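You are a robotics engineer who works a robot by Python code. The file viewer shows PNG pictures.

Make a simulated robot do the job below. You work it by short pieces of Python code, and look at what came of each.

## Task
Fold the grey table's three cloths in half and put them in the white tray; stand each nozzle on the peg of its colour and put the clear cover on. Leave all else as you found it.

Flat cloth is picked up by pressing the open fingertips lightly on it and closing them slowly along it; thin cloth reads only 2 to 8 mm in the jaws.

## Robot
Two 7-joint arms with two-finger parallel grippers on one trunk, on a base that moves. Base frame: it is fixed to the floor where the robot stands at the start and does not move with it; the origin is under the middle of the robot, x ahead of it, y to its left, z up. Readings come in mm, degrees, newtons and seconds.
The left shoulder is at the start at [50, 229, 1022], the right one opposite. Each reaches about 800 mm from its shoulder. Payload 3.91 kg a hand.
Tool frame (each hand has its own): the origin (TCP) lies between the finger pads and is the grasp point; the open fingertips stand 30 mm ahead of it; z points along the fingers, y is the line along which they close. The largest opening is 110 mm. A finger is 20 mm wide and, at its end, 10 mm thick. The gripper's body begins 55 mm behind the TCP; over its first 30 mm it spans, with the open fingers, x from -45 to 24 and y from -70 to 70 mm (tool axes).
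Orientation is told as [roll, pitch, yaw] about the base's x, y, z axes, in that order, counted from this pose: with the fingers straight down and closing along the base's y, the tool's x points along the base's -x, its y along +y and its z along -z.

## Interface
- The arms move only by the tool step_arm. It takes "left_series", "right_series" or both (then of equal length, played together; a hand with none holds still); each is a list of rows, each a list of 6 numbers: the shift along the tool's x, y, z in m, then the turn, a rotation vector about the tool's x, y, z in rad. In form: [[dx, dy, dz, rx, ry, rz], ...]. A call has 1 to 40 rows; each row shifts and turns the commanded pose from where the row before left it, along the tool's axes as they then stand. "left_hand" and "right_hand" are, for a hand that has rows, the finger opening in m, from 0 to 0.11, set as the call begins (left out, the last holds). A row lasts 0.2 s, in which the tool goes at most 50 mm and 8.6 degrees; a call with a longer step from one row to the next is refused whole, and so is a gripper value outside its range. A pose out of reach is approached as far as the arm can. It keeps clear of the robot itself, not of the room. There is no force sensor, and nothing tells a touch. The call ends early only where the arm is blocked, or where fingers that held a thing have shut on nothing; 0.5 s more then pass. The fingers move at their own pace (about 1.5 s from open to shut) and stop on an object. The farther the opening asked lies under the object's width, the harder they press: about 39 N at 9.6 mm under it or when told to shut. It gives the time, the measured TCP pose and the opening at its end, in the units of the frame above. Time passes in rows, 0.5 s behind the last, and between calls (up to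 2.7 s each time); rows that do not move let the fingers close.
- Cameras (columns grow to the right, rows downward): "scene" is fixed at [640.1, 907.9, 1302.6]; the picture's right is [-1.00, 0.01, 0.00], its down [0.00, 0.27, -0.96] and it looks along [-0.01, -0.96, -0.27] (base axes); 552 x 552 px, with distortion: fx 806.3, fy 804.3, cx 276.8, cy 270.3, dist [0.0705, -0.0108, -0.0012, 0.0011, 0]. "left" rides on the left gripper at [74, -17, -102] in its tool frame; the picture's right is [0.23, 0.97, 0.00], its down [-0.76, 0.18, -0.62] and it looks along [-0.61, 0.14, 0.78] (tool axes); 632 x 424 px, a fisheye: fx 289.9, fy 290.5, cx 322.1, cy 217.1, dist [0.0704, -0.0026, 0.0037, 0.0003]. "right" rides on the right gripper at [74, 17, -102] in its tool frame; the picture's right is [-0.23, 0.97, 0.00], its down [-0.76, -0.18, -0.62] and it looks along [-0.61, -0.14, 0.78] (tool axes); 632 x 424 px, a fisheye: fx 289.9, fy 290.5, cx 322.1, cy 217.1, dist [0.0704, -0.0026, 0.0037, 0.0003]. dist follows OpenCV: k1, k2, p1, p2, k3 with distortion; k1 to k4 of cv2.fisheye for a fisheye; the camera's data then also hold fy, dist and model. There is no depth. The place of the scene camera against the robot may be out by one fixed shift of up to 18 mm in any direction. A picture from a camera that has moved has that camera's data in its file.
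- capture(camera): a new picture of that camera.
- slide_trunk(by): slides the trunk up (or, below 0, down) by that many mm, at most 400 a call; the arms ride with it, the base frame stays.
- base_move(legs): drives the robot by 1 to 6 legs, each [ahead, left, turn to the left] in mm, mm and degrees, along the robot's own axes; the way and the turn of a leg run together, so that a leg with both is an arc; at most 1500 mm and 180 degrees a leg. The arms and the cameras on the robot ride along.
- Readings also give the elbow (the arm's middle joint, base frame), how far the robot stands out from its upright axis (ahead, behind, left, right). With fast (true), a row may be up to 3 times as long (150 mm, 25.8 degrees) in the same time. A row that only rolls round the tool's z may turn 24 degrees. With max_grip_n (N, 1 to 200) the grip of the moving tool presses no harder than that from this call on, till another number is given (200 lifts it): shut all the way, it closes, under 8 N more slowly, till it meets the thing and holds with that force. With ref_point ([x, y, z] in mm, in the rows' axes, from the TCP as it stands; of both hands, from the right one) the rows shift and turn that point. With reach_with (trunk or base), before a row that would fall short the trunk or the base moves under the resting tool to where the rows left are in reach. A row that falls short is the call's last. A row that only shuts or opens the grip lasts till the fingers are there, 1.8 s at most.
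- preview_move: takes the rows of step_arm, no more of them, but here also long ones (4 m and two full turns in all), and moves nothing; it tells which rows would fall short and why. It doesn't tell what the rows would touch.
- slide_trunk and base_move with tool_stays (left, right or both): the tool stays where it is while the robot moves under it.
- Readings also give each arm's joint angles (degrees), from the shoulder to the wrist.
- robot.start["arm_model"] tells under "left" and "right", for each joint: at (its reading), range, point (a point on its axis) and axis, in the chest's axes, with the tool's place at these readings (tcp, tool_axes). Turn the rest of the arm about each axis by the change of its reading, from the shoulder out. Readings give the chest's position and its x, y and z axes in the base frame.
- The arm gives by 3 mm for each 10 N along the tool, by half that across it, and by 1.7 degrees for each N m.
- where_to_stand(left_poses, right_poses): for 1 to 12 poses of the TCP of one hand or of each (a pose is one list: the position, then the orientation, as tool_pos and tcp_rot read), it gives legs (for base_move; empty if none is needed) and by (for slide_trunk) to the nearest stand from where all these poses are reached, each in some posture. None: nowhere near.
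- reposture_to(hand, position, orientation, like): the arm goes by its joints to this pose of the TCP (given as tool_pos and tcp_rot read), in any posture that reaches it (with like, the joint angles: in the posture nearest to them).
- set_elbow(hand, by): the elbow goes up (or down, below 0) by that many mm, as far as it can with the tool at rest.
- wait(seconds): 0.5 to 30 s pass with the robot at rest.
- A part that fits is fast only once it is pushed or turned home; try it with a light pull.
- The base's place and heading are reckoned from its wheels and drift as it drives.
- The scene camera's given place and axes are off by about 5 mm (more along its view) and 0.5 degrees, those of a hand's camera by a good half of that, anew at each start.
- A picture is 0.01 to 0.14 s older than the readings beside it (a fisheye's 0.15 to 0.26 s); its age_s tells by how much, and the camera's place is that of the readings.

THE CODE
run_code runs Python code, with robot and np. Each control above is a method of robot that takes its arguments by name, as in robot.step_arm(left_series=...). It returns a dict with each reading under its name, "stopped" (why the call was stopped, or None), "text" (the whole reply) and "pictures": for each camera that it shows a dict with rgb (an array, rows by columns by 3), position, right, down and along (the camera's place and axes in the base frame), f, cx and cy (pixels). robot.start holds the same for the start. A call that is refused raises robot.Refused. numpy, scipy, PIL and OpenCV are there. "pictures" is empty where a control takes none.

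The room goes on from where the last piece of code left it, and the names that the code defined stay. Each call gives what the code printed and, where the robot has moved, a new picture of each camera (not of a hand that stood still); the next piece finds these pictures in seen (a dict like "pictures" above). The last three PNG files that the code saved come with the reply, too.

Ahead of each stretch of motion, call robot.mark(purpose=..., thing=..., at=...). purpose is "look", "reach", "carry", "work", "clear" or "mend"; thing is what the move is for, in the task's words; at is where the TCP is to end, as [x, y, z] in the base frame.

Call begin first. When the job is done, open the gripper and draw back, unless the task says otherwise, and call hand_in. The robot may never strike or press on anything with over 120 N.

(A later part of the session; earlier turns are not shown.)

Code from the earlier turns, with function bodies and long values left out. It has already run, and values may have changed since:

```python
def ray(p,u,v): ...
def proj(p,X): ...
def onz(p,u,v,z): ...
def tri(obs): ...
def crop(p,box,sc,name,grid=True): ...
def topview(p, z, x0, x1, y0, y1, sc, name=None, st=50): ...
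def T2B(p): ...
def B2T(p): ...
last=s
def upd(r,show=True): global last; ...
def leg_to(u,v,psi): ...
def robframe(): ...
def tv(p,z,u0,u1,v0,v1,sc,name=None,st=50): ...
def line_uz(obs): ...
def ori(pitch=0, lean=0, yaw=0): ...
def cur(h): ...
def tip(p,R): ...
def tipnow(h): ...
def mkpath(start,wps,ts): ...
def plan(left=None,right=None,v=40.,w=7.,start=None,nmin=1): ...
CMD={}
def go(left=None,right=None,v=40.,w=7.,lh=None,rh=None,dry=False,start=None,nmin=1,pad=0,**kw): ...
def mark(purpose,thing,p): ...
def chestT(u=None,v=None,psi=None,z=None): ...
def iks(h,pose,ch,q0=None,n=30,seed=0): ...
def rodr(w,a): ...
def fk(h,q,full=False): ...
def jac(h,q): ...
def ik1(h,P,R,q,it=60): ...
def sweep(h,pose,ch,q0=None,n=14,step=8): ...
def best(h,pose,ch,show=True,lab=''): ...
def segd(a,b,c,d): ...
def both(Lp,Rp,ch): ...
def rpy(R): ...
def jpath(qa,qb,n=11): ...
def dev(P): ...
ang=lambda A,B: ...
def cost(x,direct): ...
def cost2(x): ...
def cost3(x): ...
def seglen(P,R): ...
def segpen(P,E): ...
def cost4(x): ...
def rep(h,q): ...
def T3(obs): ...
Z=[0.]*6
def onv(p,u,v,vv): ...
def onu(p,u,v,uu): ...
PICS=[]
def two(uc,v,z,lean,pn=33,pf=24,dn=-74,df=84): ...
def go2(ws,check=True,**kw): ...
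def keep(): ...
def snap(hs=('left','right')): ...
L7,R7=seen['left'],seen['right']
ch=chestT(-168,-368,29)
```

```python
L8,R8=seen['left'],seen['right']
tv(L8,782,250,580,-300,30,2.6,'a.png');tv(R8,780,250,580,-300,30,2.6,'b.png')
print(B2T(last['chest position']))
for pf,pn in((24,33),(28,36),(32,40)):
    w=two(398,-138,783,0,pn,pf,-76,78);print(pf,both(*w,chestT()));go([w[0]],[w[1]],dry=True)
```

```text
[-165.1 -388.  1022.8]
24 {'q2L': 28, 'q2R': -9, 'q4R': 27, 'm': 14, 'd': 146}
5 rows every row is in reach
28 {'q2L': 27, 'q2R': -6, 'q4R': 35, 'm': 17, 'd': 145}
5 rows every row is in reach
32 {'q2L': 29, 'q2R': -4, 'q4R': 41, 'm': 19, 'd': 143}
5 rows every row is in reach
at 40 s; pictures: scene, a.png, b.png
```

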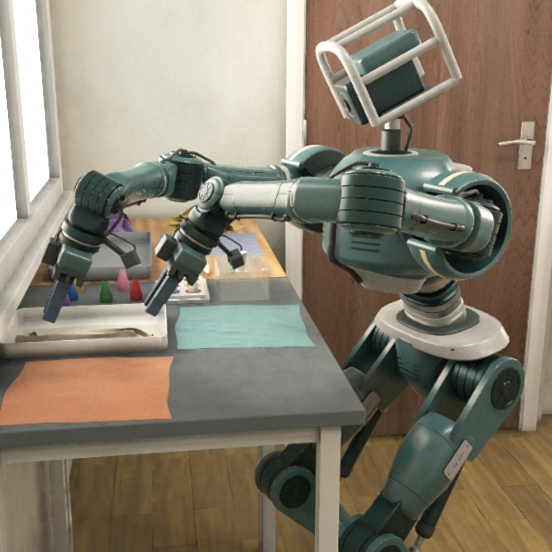

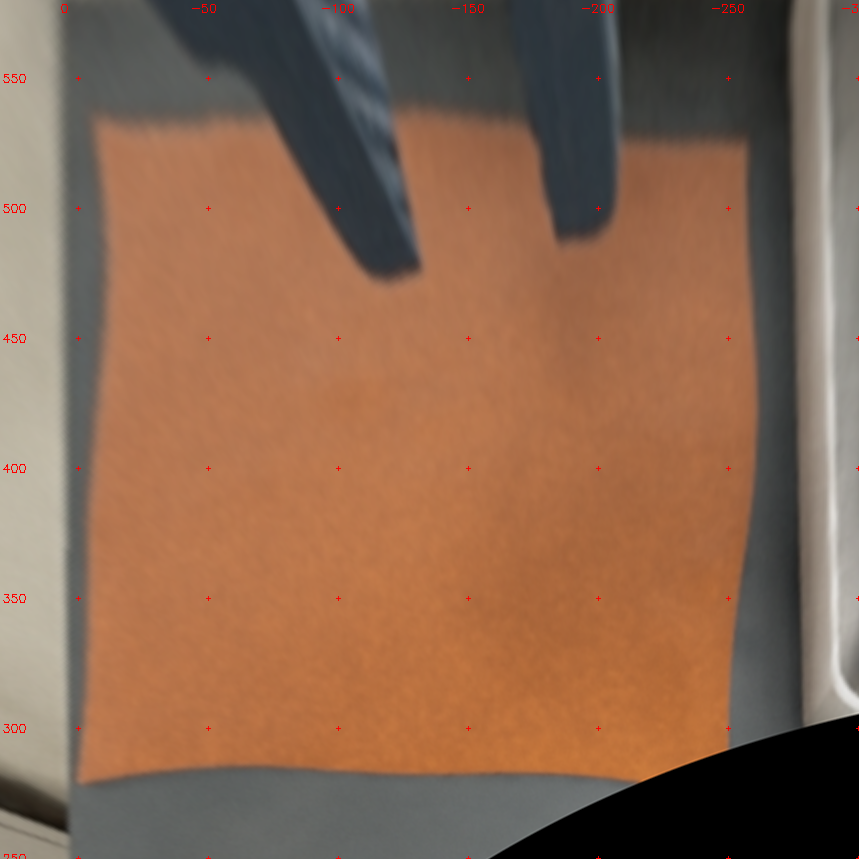

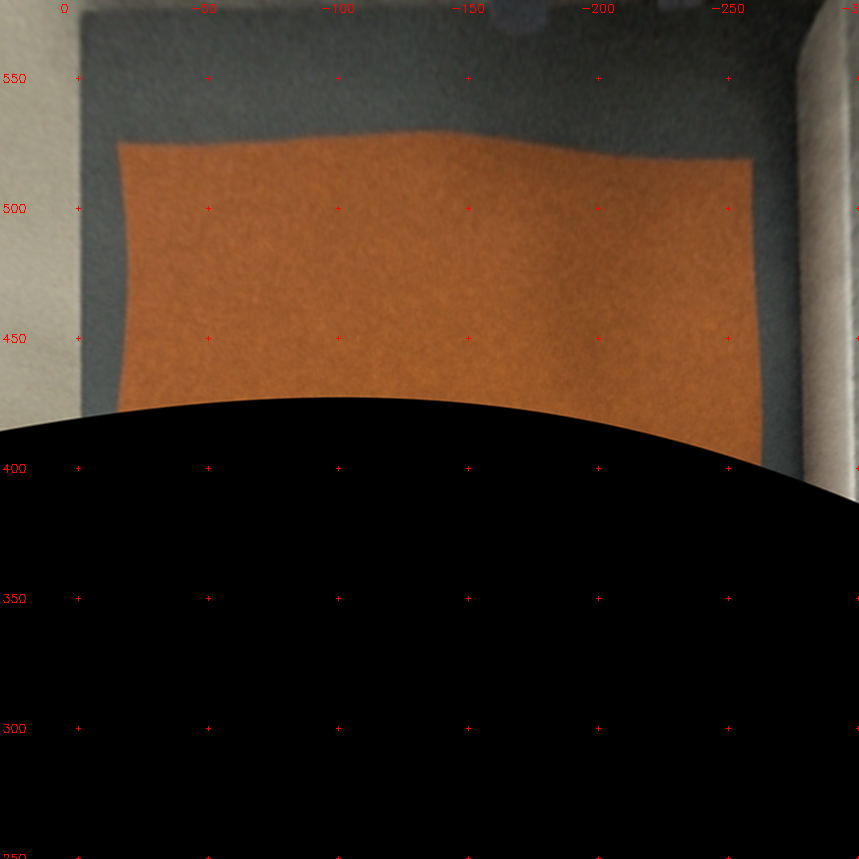

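```python
RN,RF=ori(35),ori(28)
mark('reach','orange cloth',tip([484,-138,783],RF)[0])
go2([(tip([326,-131,812],RN),tip([482,-139,812],RF)),(tip([327,-129.5,795],RN),tip([484,-138,795],RF)),(tip([327,-129.5,781.7],RN),tip([484,-138,782.5],RF))],v=24,lh=36,rh=36)
```

```text
t 42.1 stopped None base [387.8, -618.5, 32.4] chest [391.0, -618.6, 1023.1]
  left T [ 309.5 -129.6  808. ] rot [0.2, -35.1, 8.0] w 36.1 q [96.5, 26.9, -109.1, 100.8, -119.7, 53.1, -116.4] elb [  -5.2   70.5 1049.1]
  right T [ 469.6 -137.3  811.7] rot [-0.1, -28.3, 8.3] w 35.9 q [88.2, -8.1, -100.2, 30.6, -108.5, 71.5, -111.8] elb [ 225.7 -393.2 1010. ]
   err left [-0.3 -0.1  1.7] [ 0.2 -0.1  0.1] tip [ 326.7 -129.5  783.5]
   err right [-0.4  0.7  2.7] [-0.1 -0.3  0.3] tip [ 483.8 -137.3  785.3]
at 42 s; pictures: scene, right, left
```

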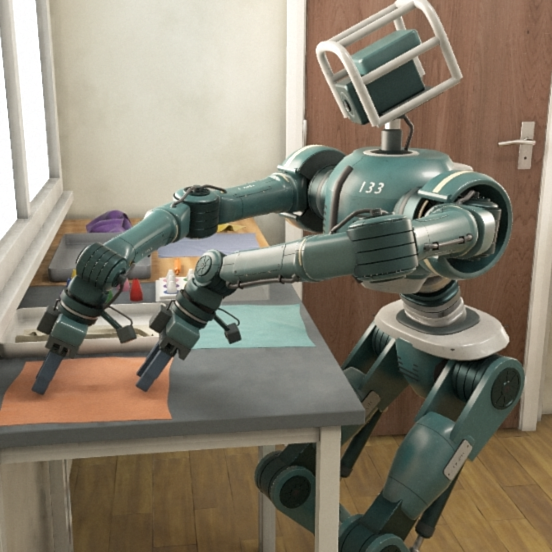

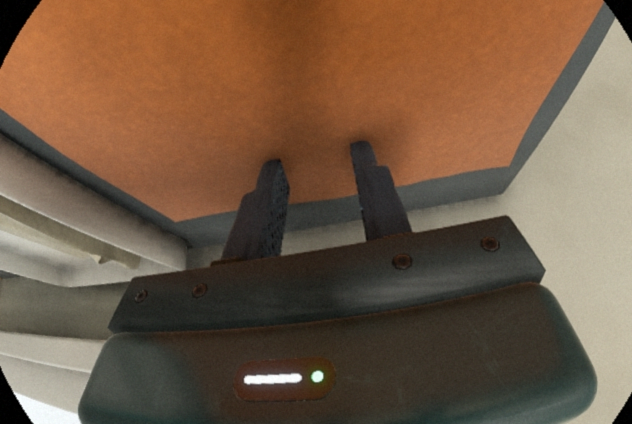

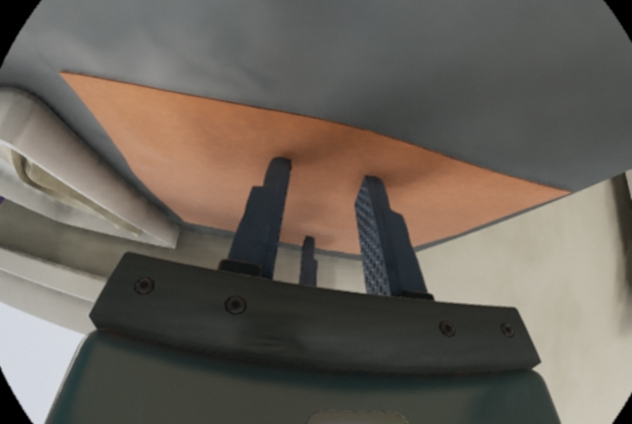

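```python
mark('work','orange cloth',CMD['right'][0])
go([tip([327,-129.5,780.7],RN)],[CMD['right']],lh=0,rh=0,start=dict(CMD),pad=5)
```

```text
t 44.6 stopped None base [387.8, -618.5, 32.4] chest [391.0, -618.6, 1022.8]
  left T [ 310.  -130.6  808.1] rot [-0.1, -35.2, 8.0] w 1.6 q [96.5, 27.0, -109.0, 100.8, -119.7, 52.8, -116.5] elb [  -5.2   70.3 1047.8]
  right T [ 469.4 -137.2  811.6] rot [0.1, -28.3, 8.0] w 1.6 q [88.3, -8.1, -100.2, 30.6, -108.5, 71.5, -111.5] elb [ 225.7 -393.2 1010. ]
   err left [ 0.2 -1.1  2.8] [-0.1 -0.2 -0.1] tip [ 327.3 -130.7  783.6]
   err right [-0.5  0.8  2.6] [ 0.1 -0.3  0. ] tip [ 483.6 -137.1  785.2]
at 45 s; pictures: scene, right, left
```

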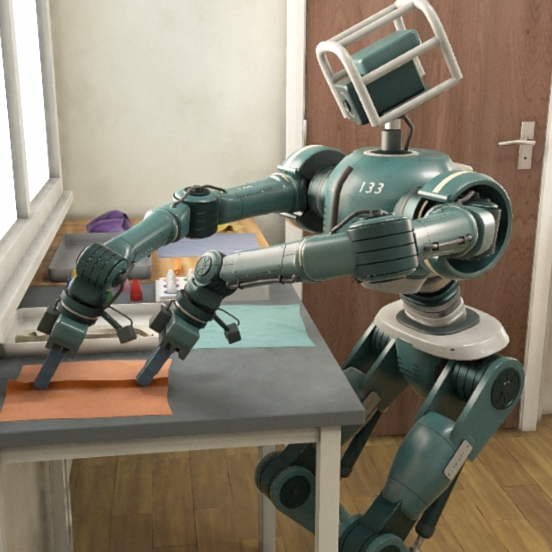

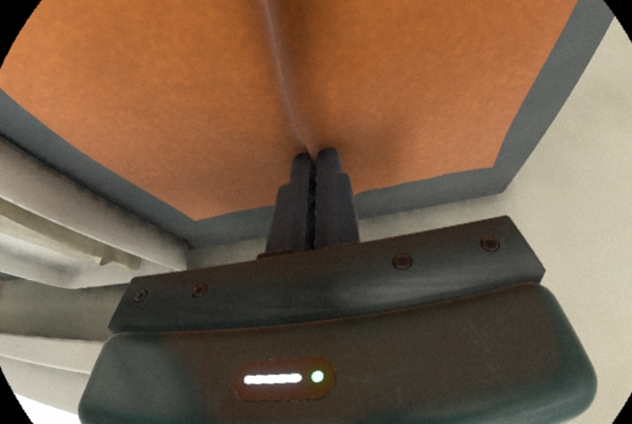

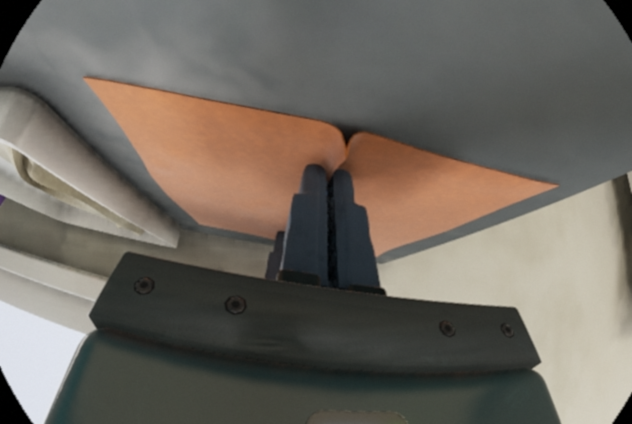

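```python
def two(uc,v,z,lean,pn=35,pf=28,dn=-76,df=81): return tip([uc+dn,v,z],ori(pn,lean)),tip([uc+df,v,z],ori(pf,lean))
ws=[two(403,-135,850,0),two(404,-175,930,2)]
full=ws+[two(408,-370,942,6),two(420,-452,928,10),two(423,-450,900,12),two(426,-380,865,20),two(426,-338,800,28)]
rows,_=plan([w[0] for w in full],[w[1] for w in full]);print(robot.preview_move(**rows)['text'])
print(both(*two(420,-452,928,10),chestT()))
```

```text
every row is in reach
{'q2L': -18, 'q2R': 46, 'q4R': 89, 'm': 5, 'd': 135}
at 45 s; pictures: scene
```

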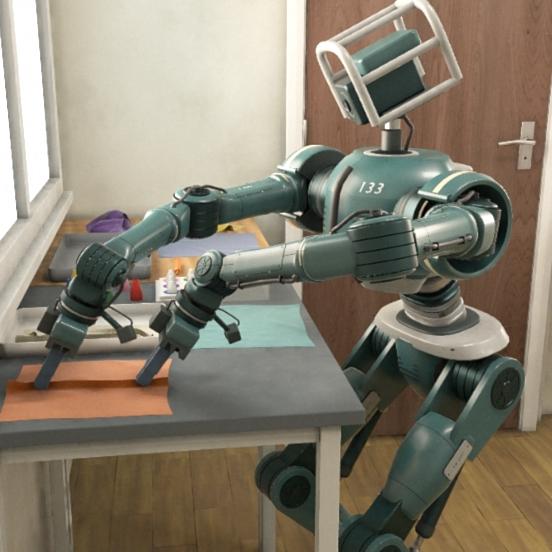

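```python
mark('carry','orange cloth',two(426,-338,800,28)[1][0])
w1=(tip([327,-130,850],RN),tip([484,-137,850],RF))
go2([w1,two(404,-160,930,1),two(407,-260,948,4),two(412,-390,944,7),two(420,-450,930,10)],v=26,start=dict(CMD))
```

```text
t 49.1 stopped None base [387.8, -618.5, 32.4] chest [391.6, -618.2, 1022.5]
  left T [ 326.9 -446.2  953.9] rot [-12.1, -34.4, 15.0] w 1.6 q [110.3, -18.0, -93.7, 74.1, -99.7, 65.4, -102.3] elb [  80.7 -151.6 1121. ]
  right T [ 487.3 -445.2  955.8] rot [-11.2, -27.4, 13.2] w 1.6 q [108.7, 46.7, -99.3, 88.8, -106.6, 91.2, -118.2] elb [ 258.9 -680.7 1092.1]
   err left [ 0.1 -0.5 -0.3] [ 0.  -0.   0.1] tip [ 344.1 -450.5  929.7]
   err right [ 0.4  0.2 -0.3] [ 0.1  0.1 -0. ] tip [ 501.3 -449.8  929.7]
at 49 s; pictures: scene, right, left
```

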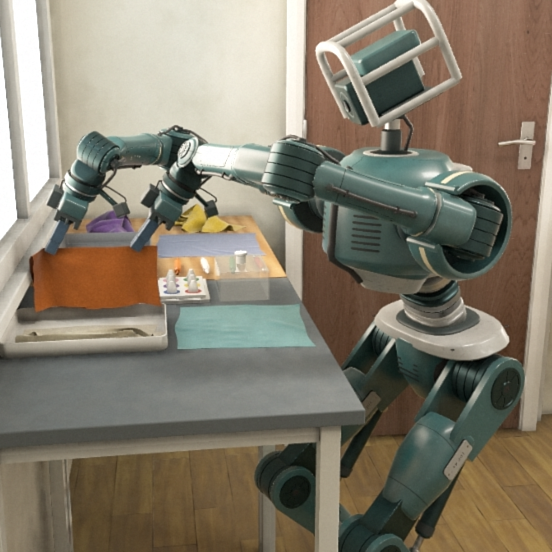

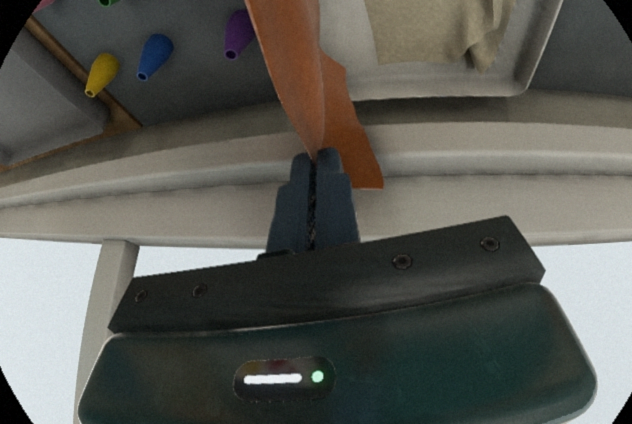

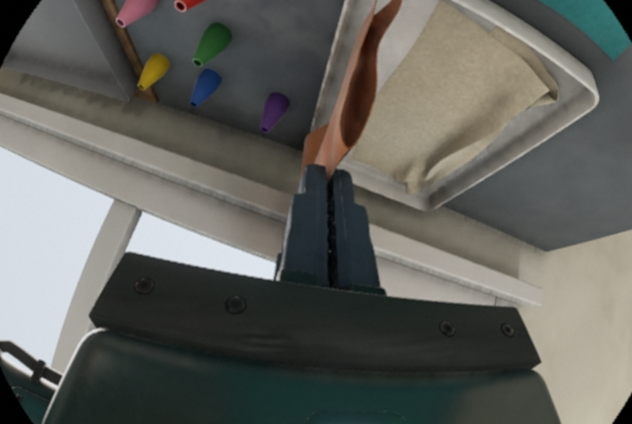

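```python
ws=[two(421,-449,900,12),two(423,-410,886,17),two(425,-372,860,22),two(426,-346,828,27),two(426,-335,803,30)]
go2(ws,v=16,start=dict(CMD))
```

```text
t 53.1 stopped None base [387.8, -618.5, 32.4] chest [391.5, -618.3, 1022.9]
  left T [ 332.3 -323.   823.9] rot [-35.2, -29.9, 27.2] w 1.6 q [91.5, 9.1, -103.3, 92.8, -116.5, 37.7, -95.4] elb [  55.9   -3.9 1026. ]
  right T [ 493.3 -321.7  826.3] rot [-32.9, -24.0, 22.7] w 1.6 q [93.8, 14.0, -108.7, 59.7, -114.4, 92.7, -116.1] elb [ 275.8 -502.3 1037. ]
   err left [-0.5 -0.3 -0.4] [ 0.  -0.1 -0.1] tip [ 349.5 -335.3  802.6]
   err right [0.4 0.1 0.4] [ 0.3  0.1 -0.1] tip [ 507.4 -334.9  803.3]
at 53 s; pictures: scene, right, left
```

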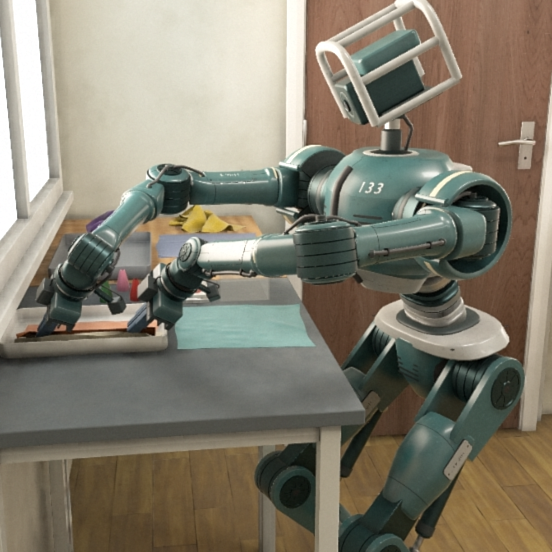

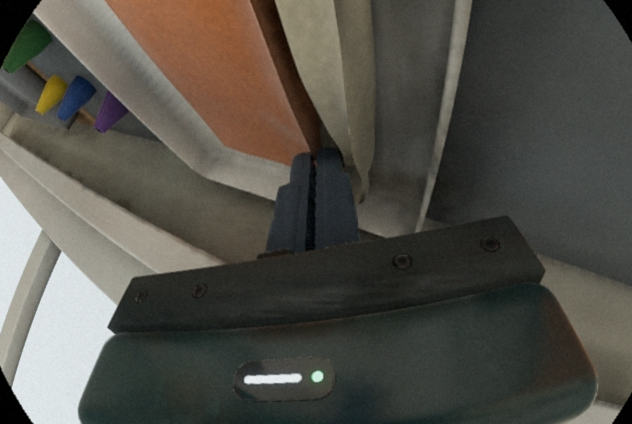

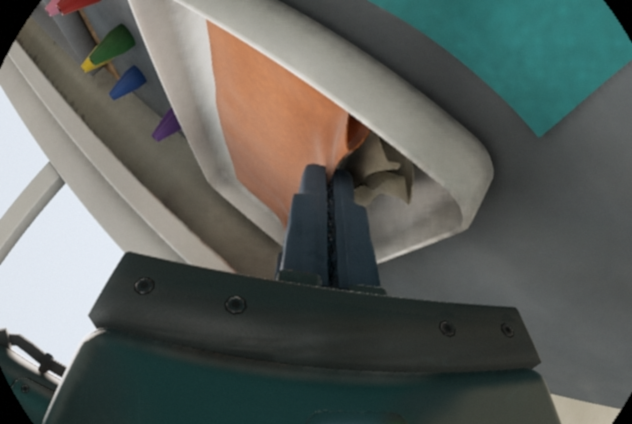

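```python
L9,R9=seen['left'],seen['right']
tv(L9,790,260,600,-500,-240,3,'a.png');tv(R9,790,260,600,-500,-240,3,'b.png');crop(L9,(260,80,480,260),5,'c.png')
```

```text
at 53 s; pictures: a.png, b.png, c.png
```

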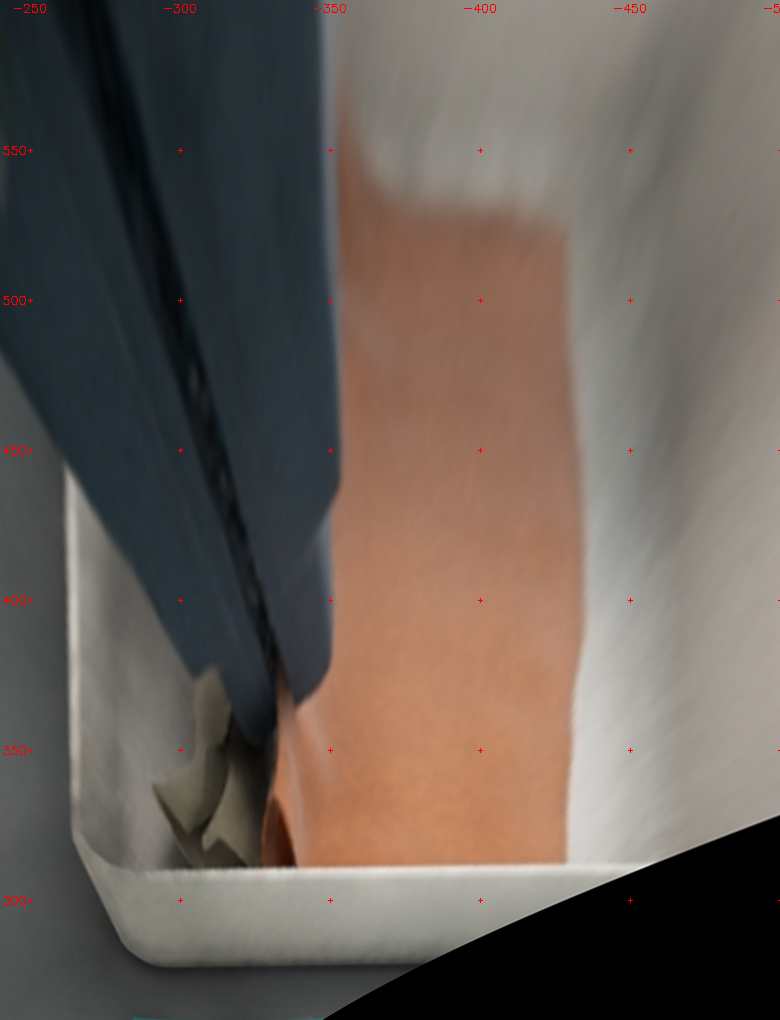

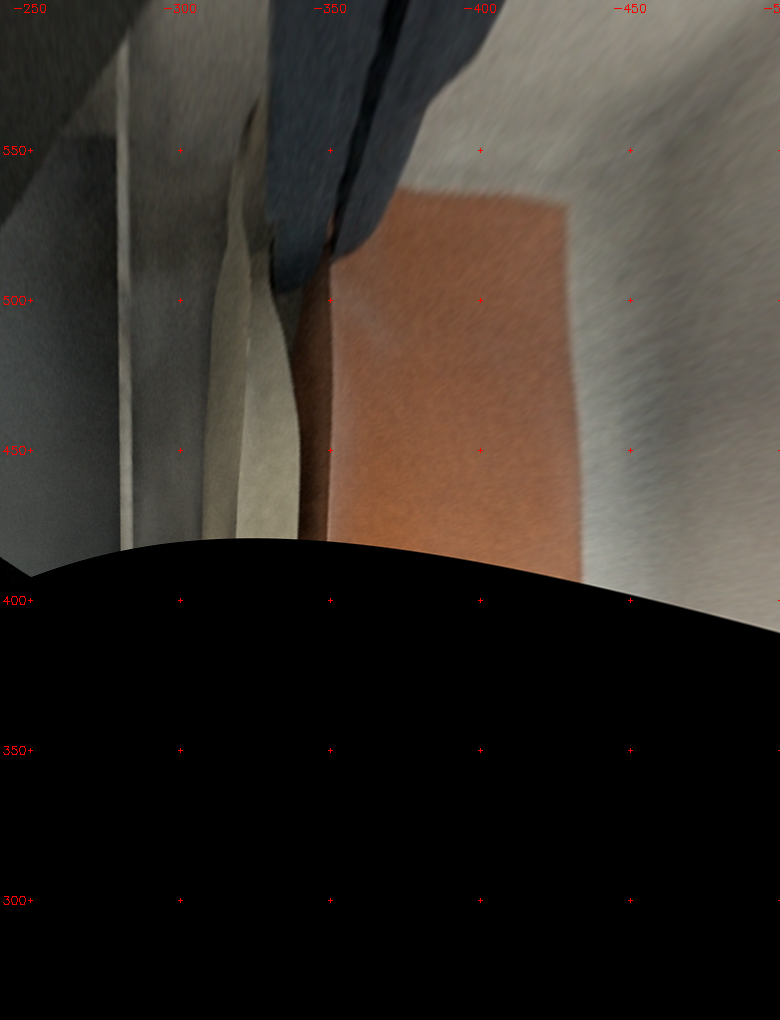

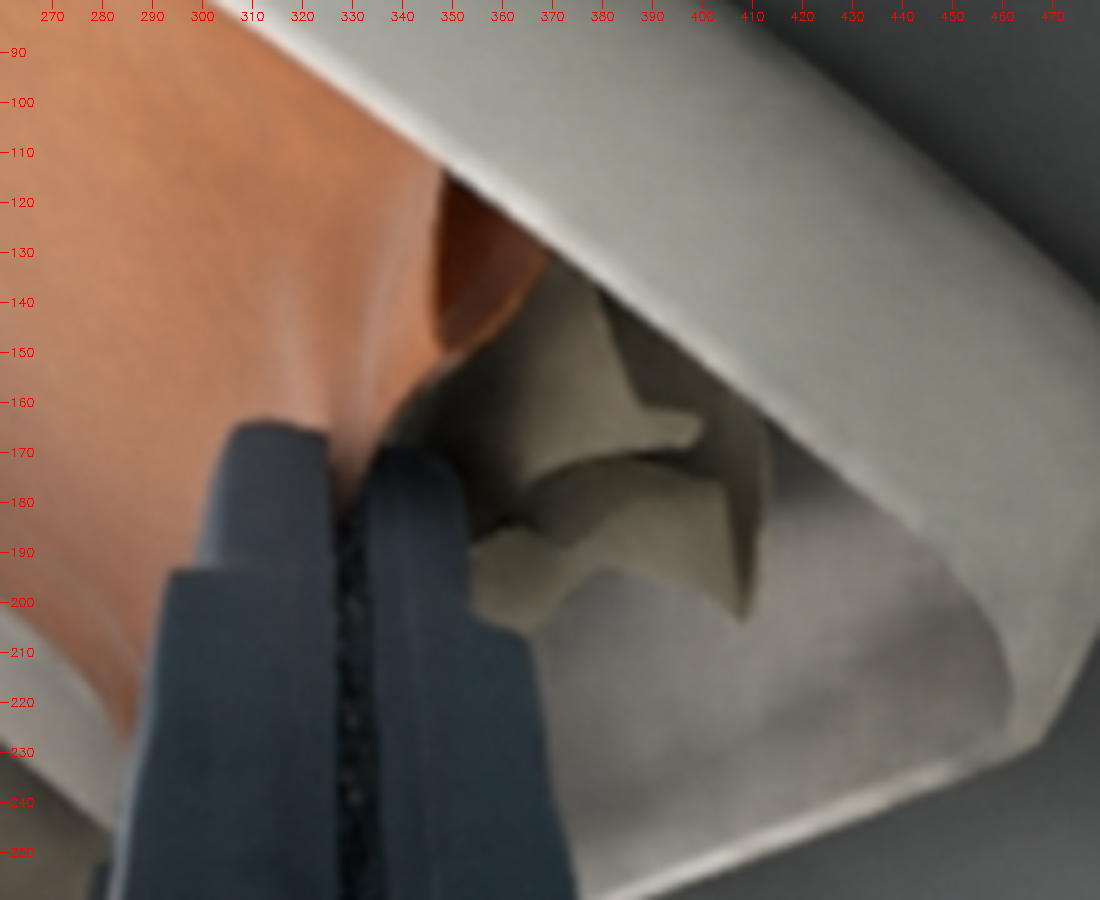

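```python
mark('clear','orange cloth',two(380,-300,890,5)[1][0])
r=upd(robot.step_arm(left_series=[Z],right_series=[Z],left_hand=.016,right_hand=.016),False)
go2([two(425,-316,810,29),two(418,-302,840,22),two(375,-305,895,4,33,26)],v=20,start=dict(CMD))
```

```text
t 55.9 stopped None base [387.8, -618.5, 32.4] chest [391.6, -618.2, 1022.0]
  left T [ 282.5 -303.4  920.8] rot [-4.9, -32.8, 10.9] w 15.6 q [113.2, 5.5, -102.0, 101.0, -100.7, 62.9, -100.9] elb [  44.2  -31.4 1140.8]
  right T [ 442.6 -303.2  922.9] rot [-4.5, -26.2, 10.1] w 15.6 q [102.1, 28.4, -95.3, 83.1, -106.0, 90.1, -102.9] elb [ 279.8 -581.6 1079. ]
   err left [-0.1 -0.1  0.7] [-0.1  0.1  0.2] tip [ 298.8 -305.1  895.7]
   err right [-0.2 -0.1  1. ] [-0.  -0.3  0.1] tip [ 455.9 -305.1  896.1]
at 56 s; pictures: scene, right, left
```

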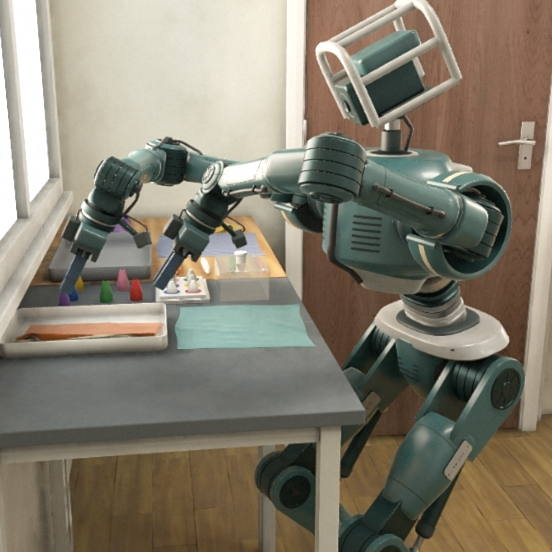

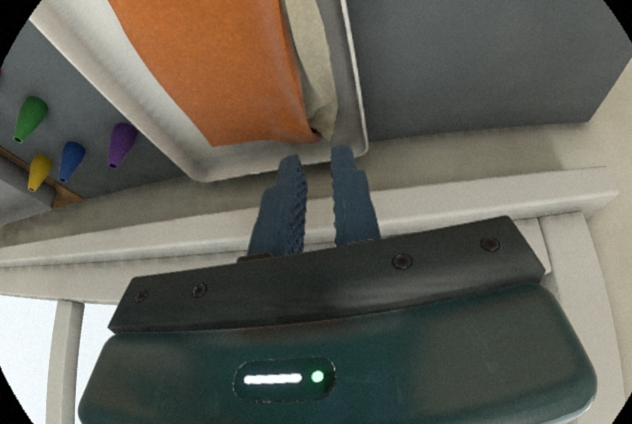

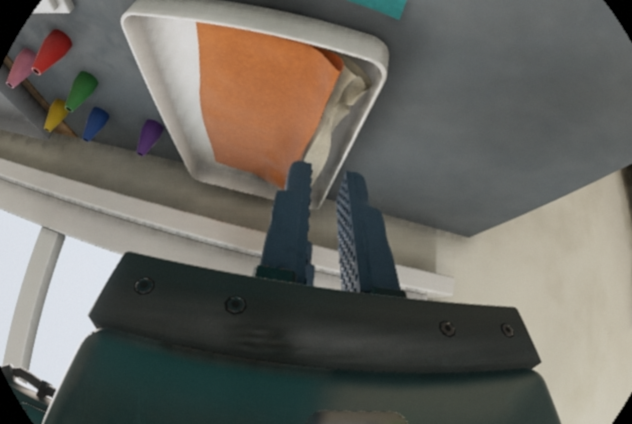

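```python
L10,R10=seen['left'],seen['right']
tv(L10,792,260,600,-500,-240,3,'a.png');tv(R10,792,260,600,-500,-240,3,'b.png')
for st in [(-330,-450,20),(-300,-440,20),(-280,-440,20)]:
  for pn,pf in((25,18),(30,24)):
    ch=chestT(*st);print('teal',st,pn,both(*two(136,-404,783,0,pn,pf),ch))
```

```text
teal (-330, -450, 20) 25 {'q2L': 5, 'q2R': 32, 'q4R': 98, 'm': 28, 'd': 160}
teal (-330, -450, 20) 30 {'q2L': 5, 'q2R': 32, 'q4R': 102, 'm': 28, 'd': 152}
teal (-300, -440, 20) 25 {'q2L': 3, 'q2R': 34, 'q4R': 106, 'm': 26, 'd': 160}
teal (-300, -440, 20) 30 {'q2L': 3, 'q2R': 34, 'q4R': 110, 'm': 26, 'd': 152}
teal (-280, -440, 20) 25 {'q2L': 2, 'q2R': 34, 'q4R': 110, 'm': 25, 'd': 160}
teal (-280, -440, 20) 30 {'q2L': 2, 'q2R': 34, 'q4R': 113, 'm': 22, 'd': 152}
at 56 s; pictures: a.png, b.png
```

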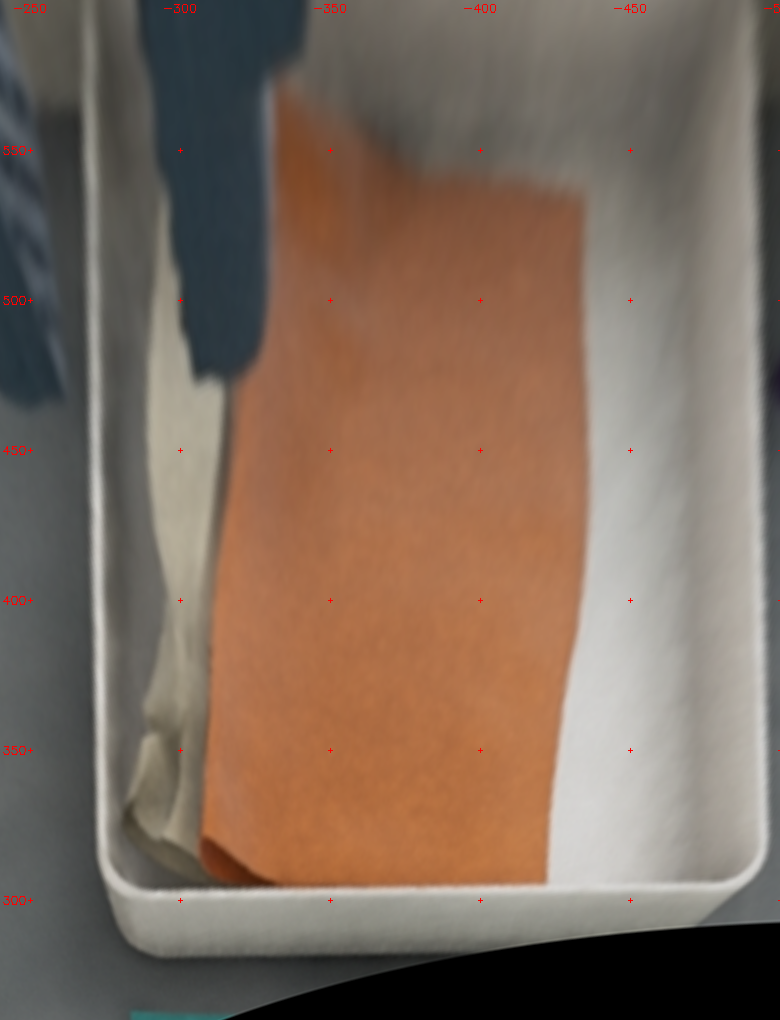

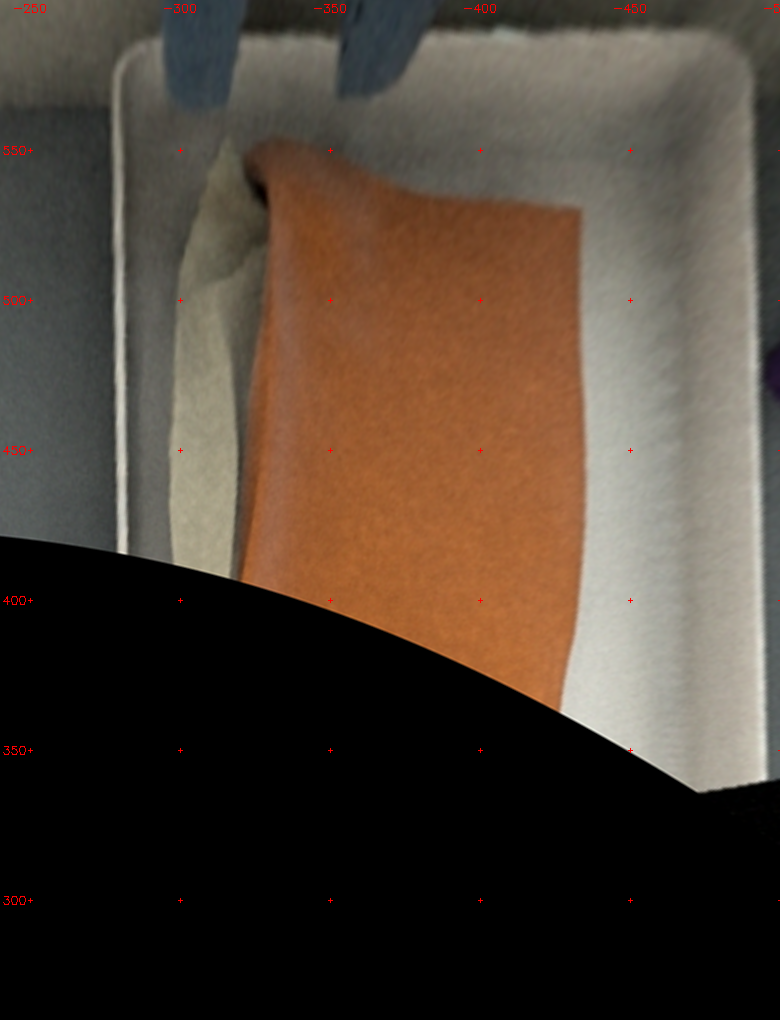

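```python
mark('reach','teal cloth',[205,-404,810])
r=upd(robot.base_move(legs=[leg_to(-335,-435,20)]))
```

```text
t 57.6 stopped None base [235.3, -689.5, 28.1] chest [234.1, -686.5, 1022.2]
  left T [ 122.2 -383.7  920.6] rot [-5.0, -32.8, 6.6] w 15.6 q [113.2, 5.6, -102.0, 101.0, -100.7, 62.9, -100.9] elb [ -94.9  -93.7 1140. ]
  right T [ 282.  -395.5  922.4] rot [-4.5, -25.9, 5.7] w 15.6 q [102.0, 28.4, -95.2, 82.8, -105.8, 90.1, -103.2] elb [  99.2 -660.4 1079. ]
at 58 s; pictures: scene, right, left
```

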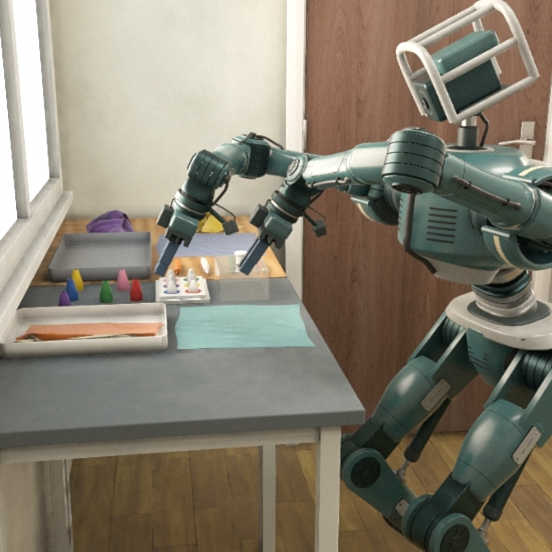

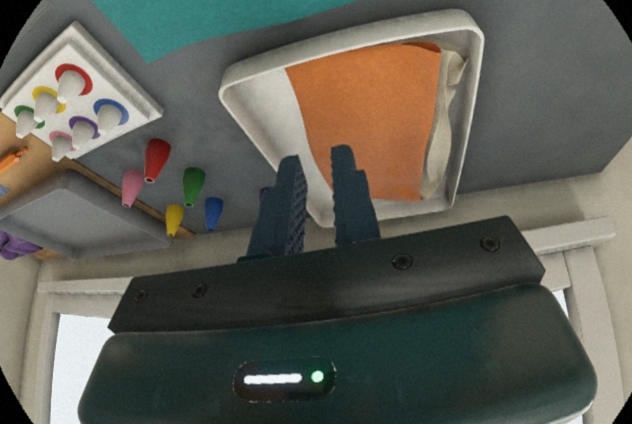

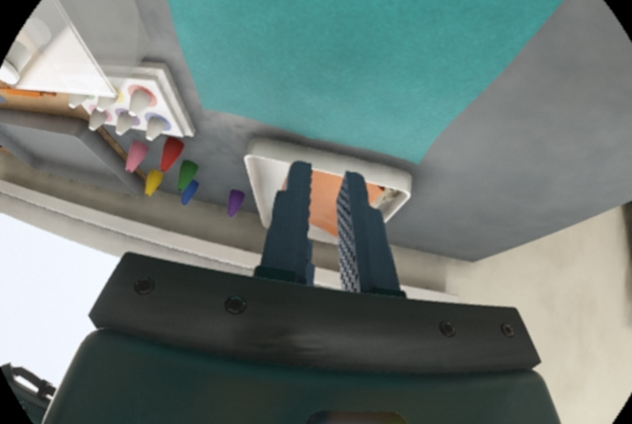

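```python
def store():
    for h in('left','right'):
        if h in seen: PICS.append((h,seen[h],cur(h),last[h+'_gripper_width'],tuple(last['robot x, y, heading'])))
store()
L11,R11=seen['left'],seen['right']
tv(L11,782,-20,340,-600,-240,2.6,'a.png');tv(R11,780,100,560,-760,-240,2.2,'b.png')
```

```text
at 58 s; pictures: a.png, b.png
```

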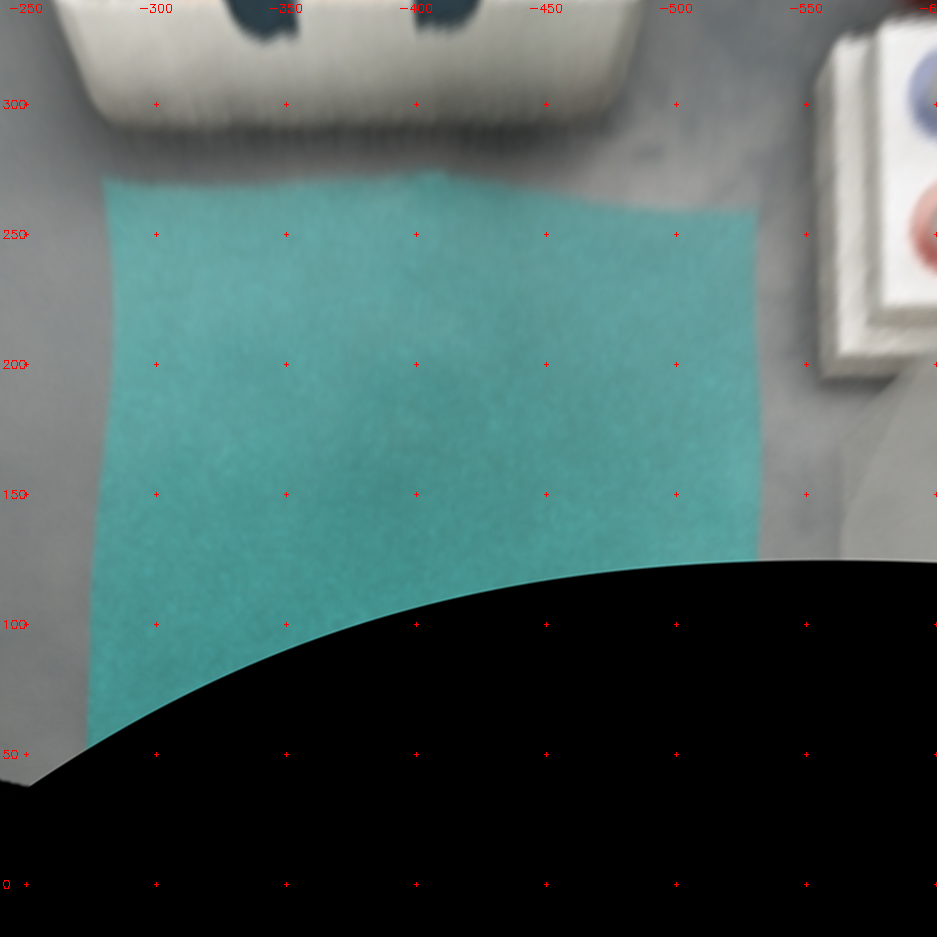

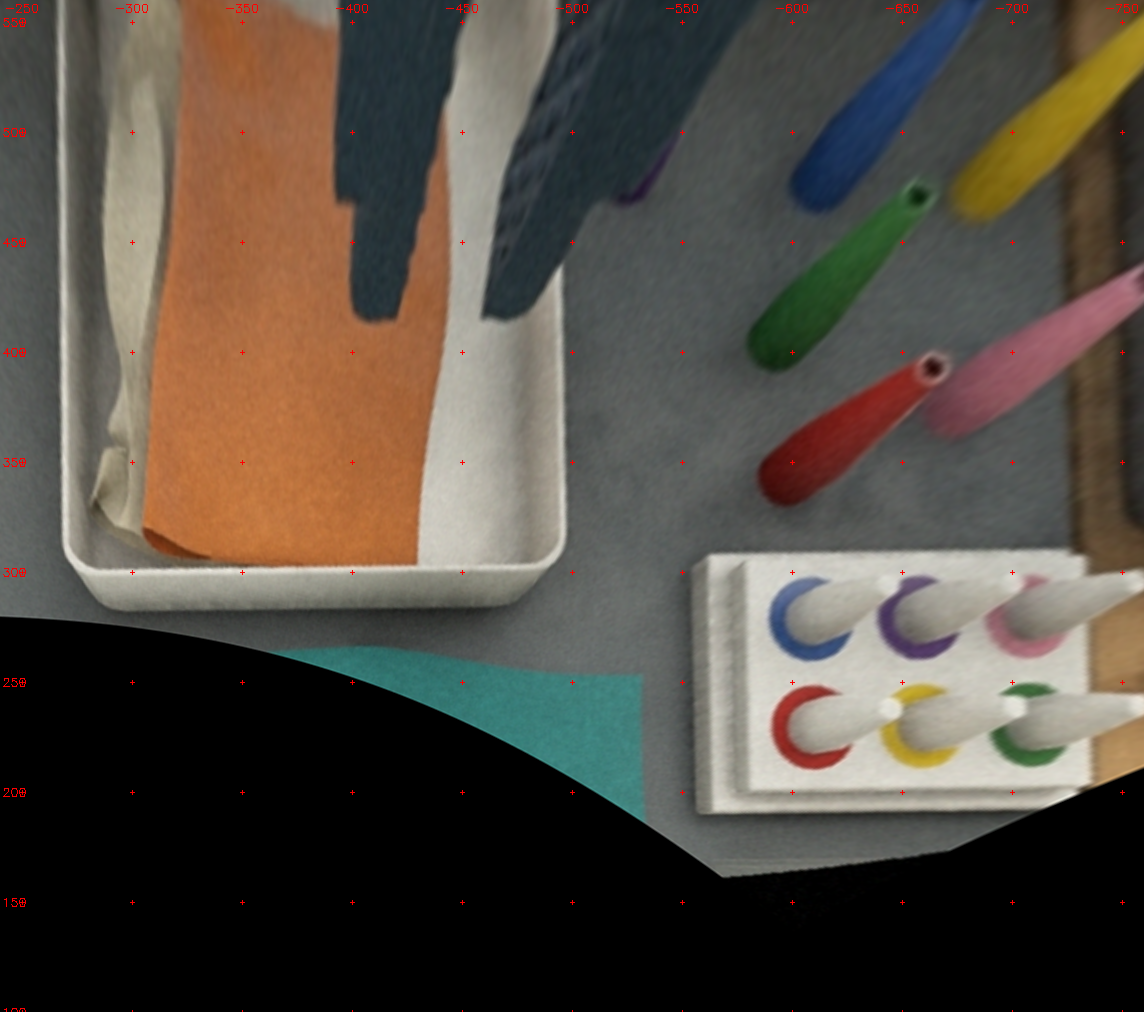

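```python
RN,RF=ori(33,0,-2.5),ori(26,0,-2.5)
mark('reach','teal cloth',tip([219,-407.5,782],RF)[0])
go2([(tip([66,-399,815],RN),tip([224,-407,815],RF)),(tip([61,-400,795],RN),tip([219,-407.5,795],RF)),(tip([61,-400,781],RN),tip([219,-407.5,782],RF))],v=24,lh=36,rh=36)
```

```text
t 59.5 stopped None base [234.8, -689.7, 28.1] chest [232.7, -686.9, 1022.4]
  left T [  44.  -399.5  809.5] rot [-0.1, -33.4, 5.4] w 35.6 q [106.7, -1.9, -112.6, 114.7, -120.0, 66.7, -74.7] elb [ -71.4 -127.4 1104.1]
  right T [ 205.2 -407.6  812.2] rot [0.0, -26.4, 5.3] w 35.6 q [91.9, 36.1, -99.8, 105.4, -117.3, 82.9, -84.5] elb [  97.6 -699.3 1027.9]
   err left [-0.6 -0.2  3.3] [-0.1 -0.4 -0.2] tip [  60.5 -400.3  784.5]
   err right [-0.7 -0.7  3.2] [-0.  -0.4 -0.2] tip [ 218.5 -408.2  785.3]
at 60 s; pictures: scene, right, left
```

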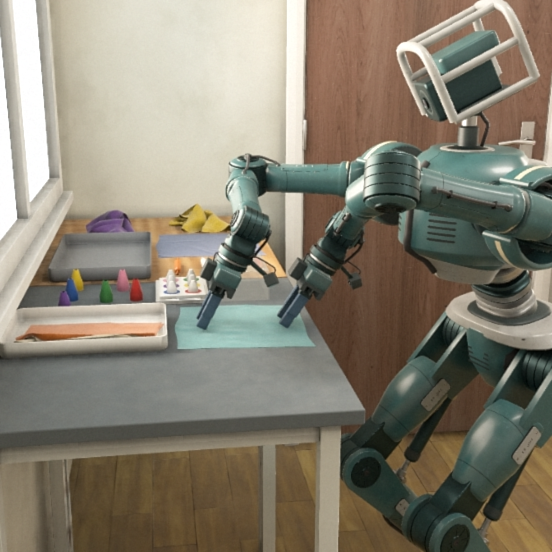

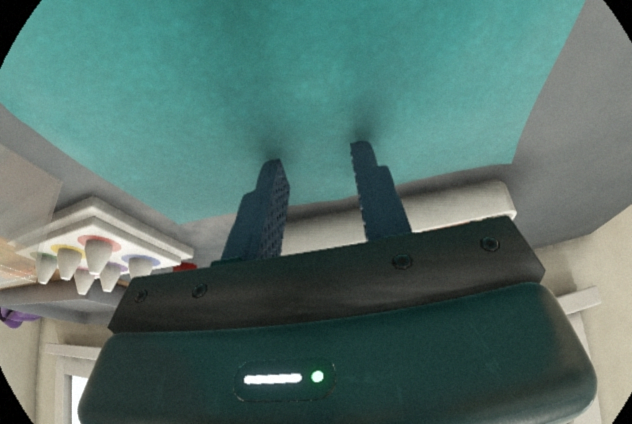

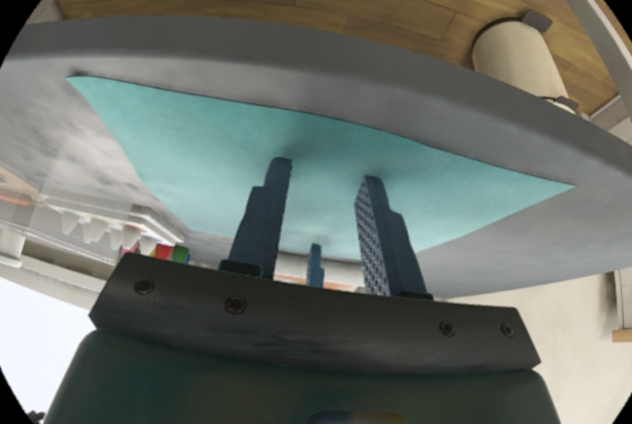

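```python
store()
mark('work','teal cloth',[215,-400,970])
r=upd(robot.step_arm(left_series=[Z],right_series=[Z],left_hand=0,right_hand=0))
if min(r['left_gripper_width'],r['right_gripper_width'])>0.9:
    go2([(tip([62,-400,850],RN),tip([220,-407.5,850],RF)),two(185,-420,944,3,33,26,-77,81)],v=24,start=dict(CMD))
```

```text
t 61.1 stopped None base [234.8, -689.7, 28.1] chest [232.7, -686.9, 1022.1]
  left T [  44.1 -399.6  809.5] rot [-0.1, -33.5, 5.5] w 1.6 q [106.8, -1.9, -112.5, 114.7, -120.0, 66.8, -74.6] elb [ -71.4 -127.4 1104.1]
  right T [ 205.1 -407.7  812.2] rot [0.1, -26.3, 5.5] w 1.6 q [91.9, 36.2, -99.7, 105.4, -117.2, 82.8, -84.8] elb [  97.5 -700.5 1027.8]
t 64.3 stopped None base [234.8, -689.7, 28.1] chest [233.7, -686.4, 1022.4]
  left T [  91.9 -418.4  969.2] rot [-3.8, -32.9, 9.9] w 1.6 q [118.7, 0.5, -95.6, 100.5, -95.4, 71.7, -94.7] elb [ -99.3 -124.4 1170.3]
  right T [ 253.5 -418.4  969.7] rot [-3.2, -25.9, 9.6] w 1.6 q [106.0, 34.8, -91.0, 92.1, -102.5, 94.1, -105.6] elb [  89.3 -696.2 1096.1]
   err left [0.2 0.3 0.1] [-0.2  0.  -0.2] tip [ 108.2 -419.8  944.1]
   err right [ 0.7  0.2 -1.2] [0.1 0.1 0.2] tip [ 266.7 -419.7  942.8]
at 64 s; pictures: scene, right, left
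```

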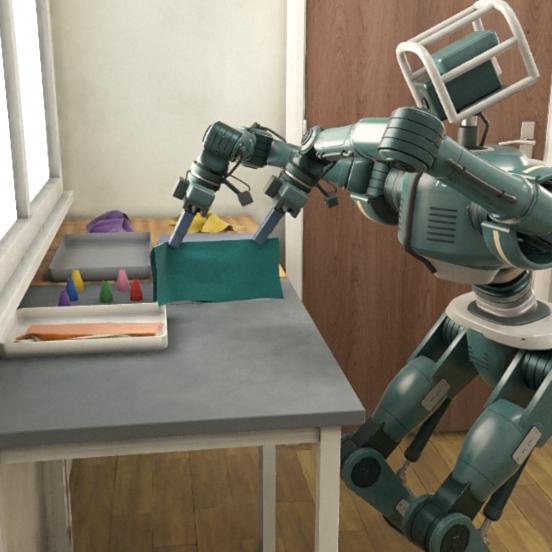

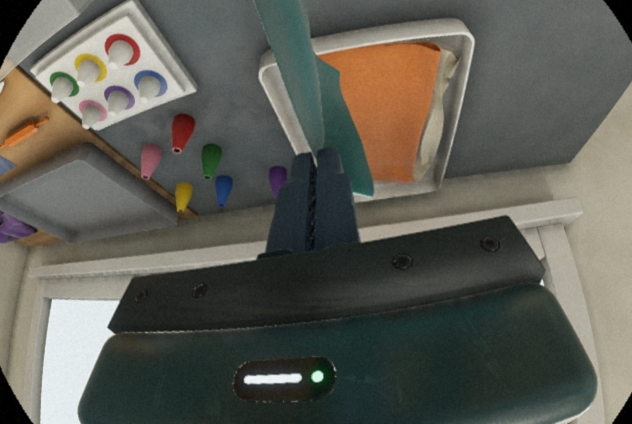

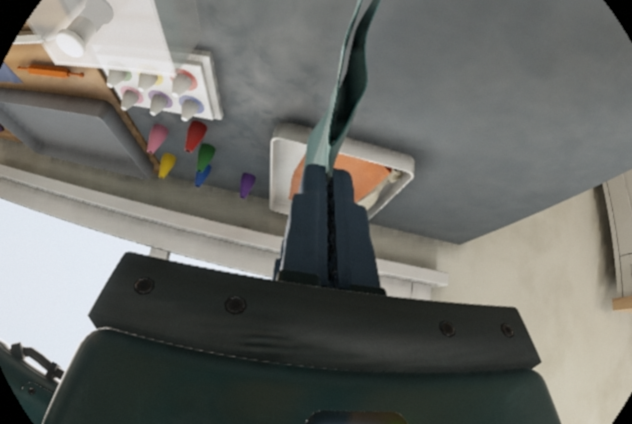

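```python
store()
mark('carry','teal cloth',two(426,-338,808,30)[1][0])
r=upd(robot.base_move(legs=[leg_to(-168,-420,20)]))
if not r['stopped']:
    go2([two(420,-451,932,10,34,27,-77,81)],v=22)
```

```text
t 66.4 stopped None base [391.3, -646.2, 27.9] chest [391.9, -647.3, 1022.6]
  left T [ 253.5 -401.5  968.9] rot [-3.8, -32.9, 10.0] w 1.6 q [118.7, 0.4, -95.6, 100.6, -95.4, 71.8, -94.5] elb [  62.6 -107.7 1169.9]
  right T [ 414.8 -401.1  970.1] rot [-3.2, -26.0, 9.7] w 1.6 q [106.1, 34.9, -90.9, 92.3, -102.5, 94.1, -105.6] elb [ 251.  -679.5 1095.8]
t 69.0 stopped None base [394.5, -649.3, 27.8] chest [392.2, -647.3, 1022.6]
  left T [ 325.3 -446.5  956.2] rot [-11.7, -33.6, 14.5] w 1.6 q [112.1, -8.5, -96.5, 81.6, -97.8, 64.8, -100.8] elb [  88.  -149.8 1135. ]
  right T [ 486.6 -446.3  959.1] rot [-11.2, -26.7, 13.1] w 1.6 q [105.0, 34.6, -94.8, 78.9, -107.2, 92.0, -120.1] elb [ 253.2 -677.1 1090. ]
   err left [-0.9  0.2 -0.3] [ 0.3 -0.2 -0. ] tip [ 342.2 -450.7  931.7]
   err right [-0.8  0.1  0.8] [ 0.  -0.1  0. ] tip [ 500.3 -450.9  932.8]
at 69 s; pictures: scene, right, left
```

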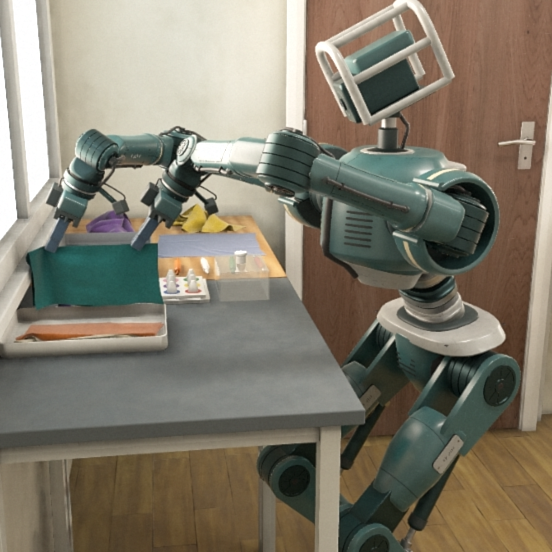

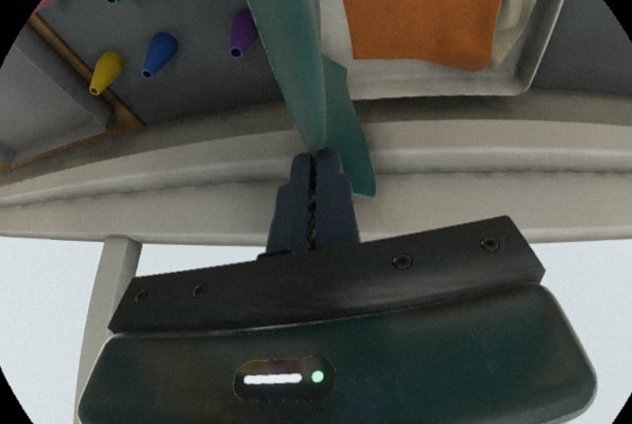

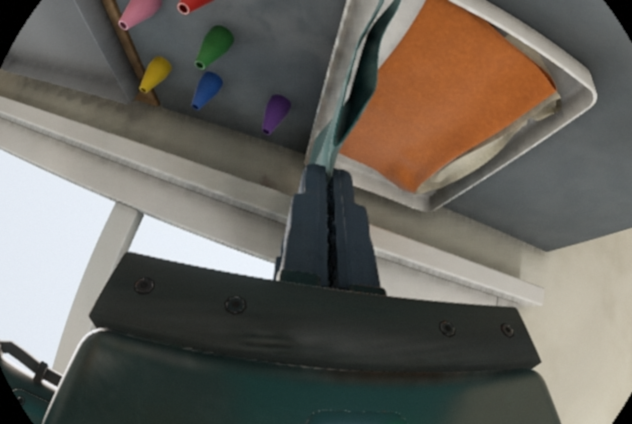

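```python
store()
t2=lambda uc,v,z,lean:two(uc,v,z,lean,34,27,-77,81)
go2([t2(421,-454,900,12),t2(423,-417,887,17),t2(425,-381,862,22),t2(426,-356,831,27),t2(426,-345,806,30)],v=16,start=dict(CMD))
```

```text
t 72.6 stopped None base [394.5, -649.2, 27.8] chest [392.2, -647.2, 1022.6]
  left T [ 331.7 -332.4  827.2] rot [-34.9, -29.0, 26.5] w 1.6 q [92.6, 17.3, -103.7, 96.9, -114.9, 37.8, -96.6] elb [  58.9  -12.2 1030.8]
  right T [ 493.  -331.7  829.7] rot [-32.8, -23.2, 22.2] w 1.6 q [91.2, 0.9, -106.0, 42.6, -115.1, 91.5, -124.0] elb [ 243.4 -495.6 1024. ]
   err left [-0.6  0.2 -0.3] [-0.  -0.  -0.2] tip [ 348.4 -344.9  805.7]
   err right [-0.4 -0.1  0.6] [ 0.1 -0.  -0. ] tip [ 506.6 -345.1  806.5]
at 73 s; pictures: scene, right, left
```

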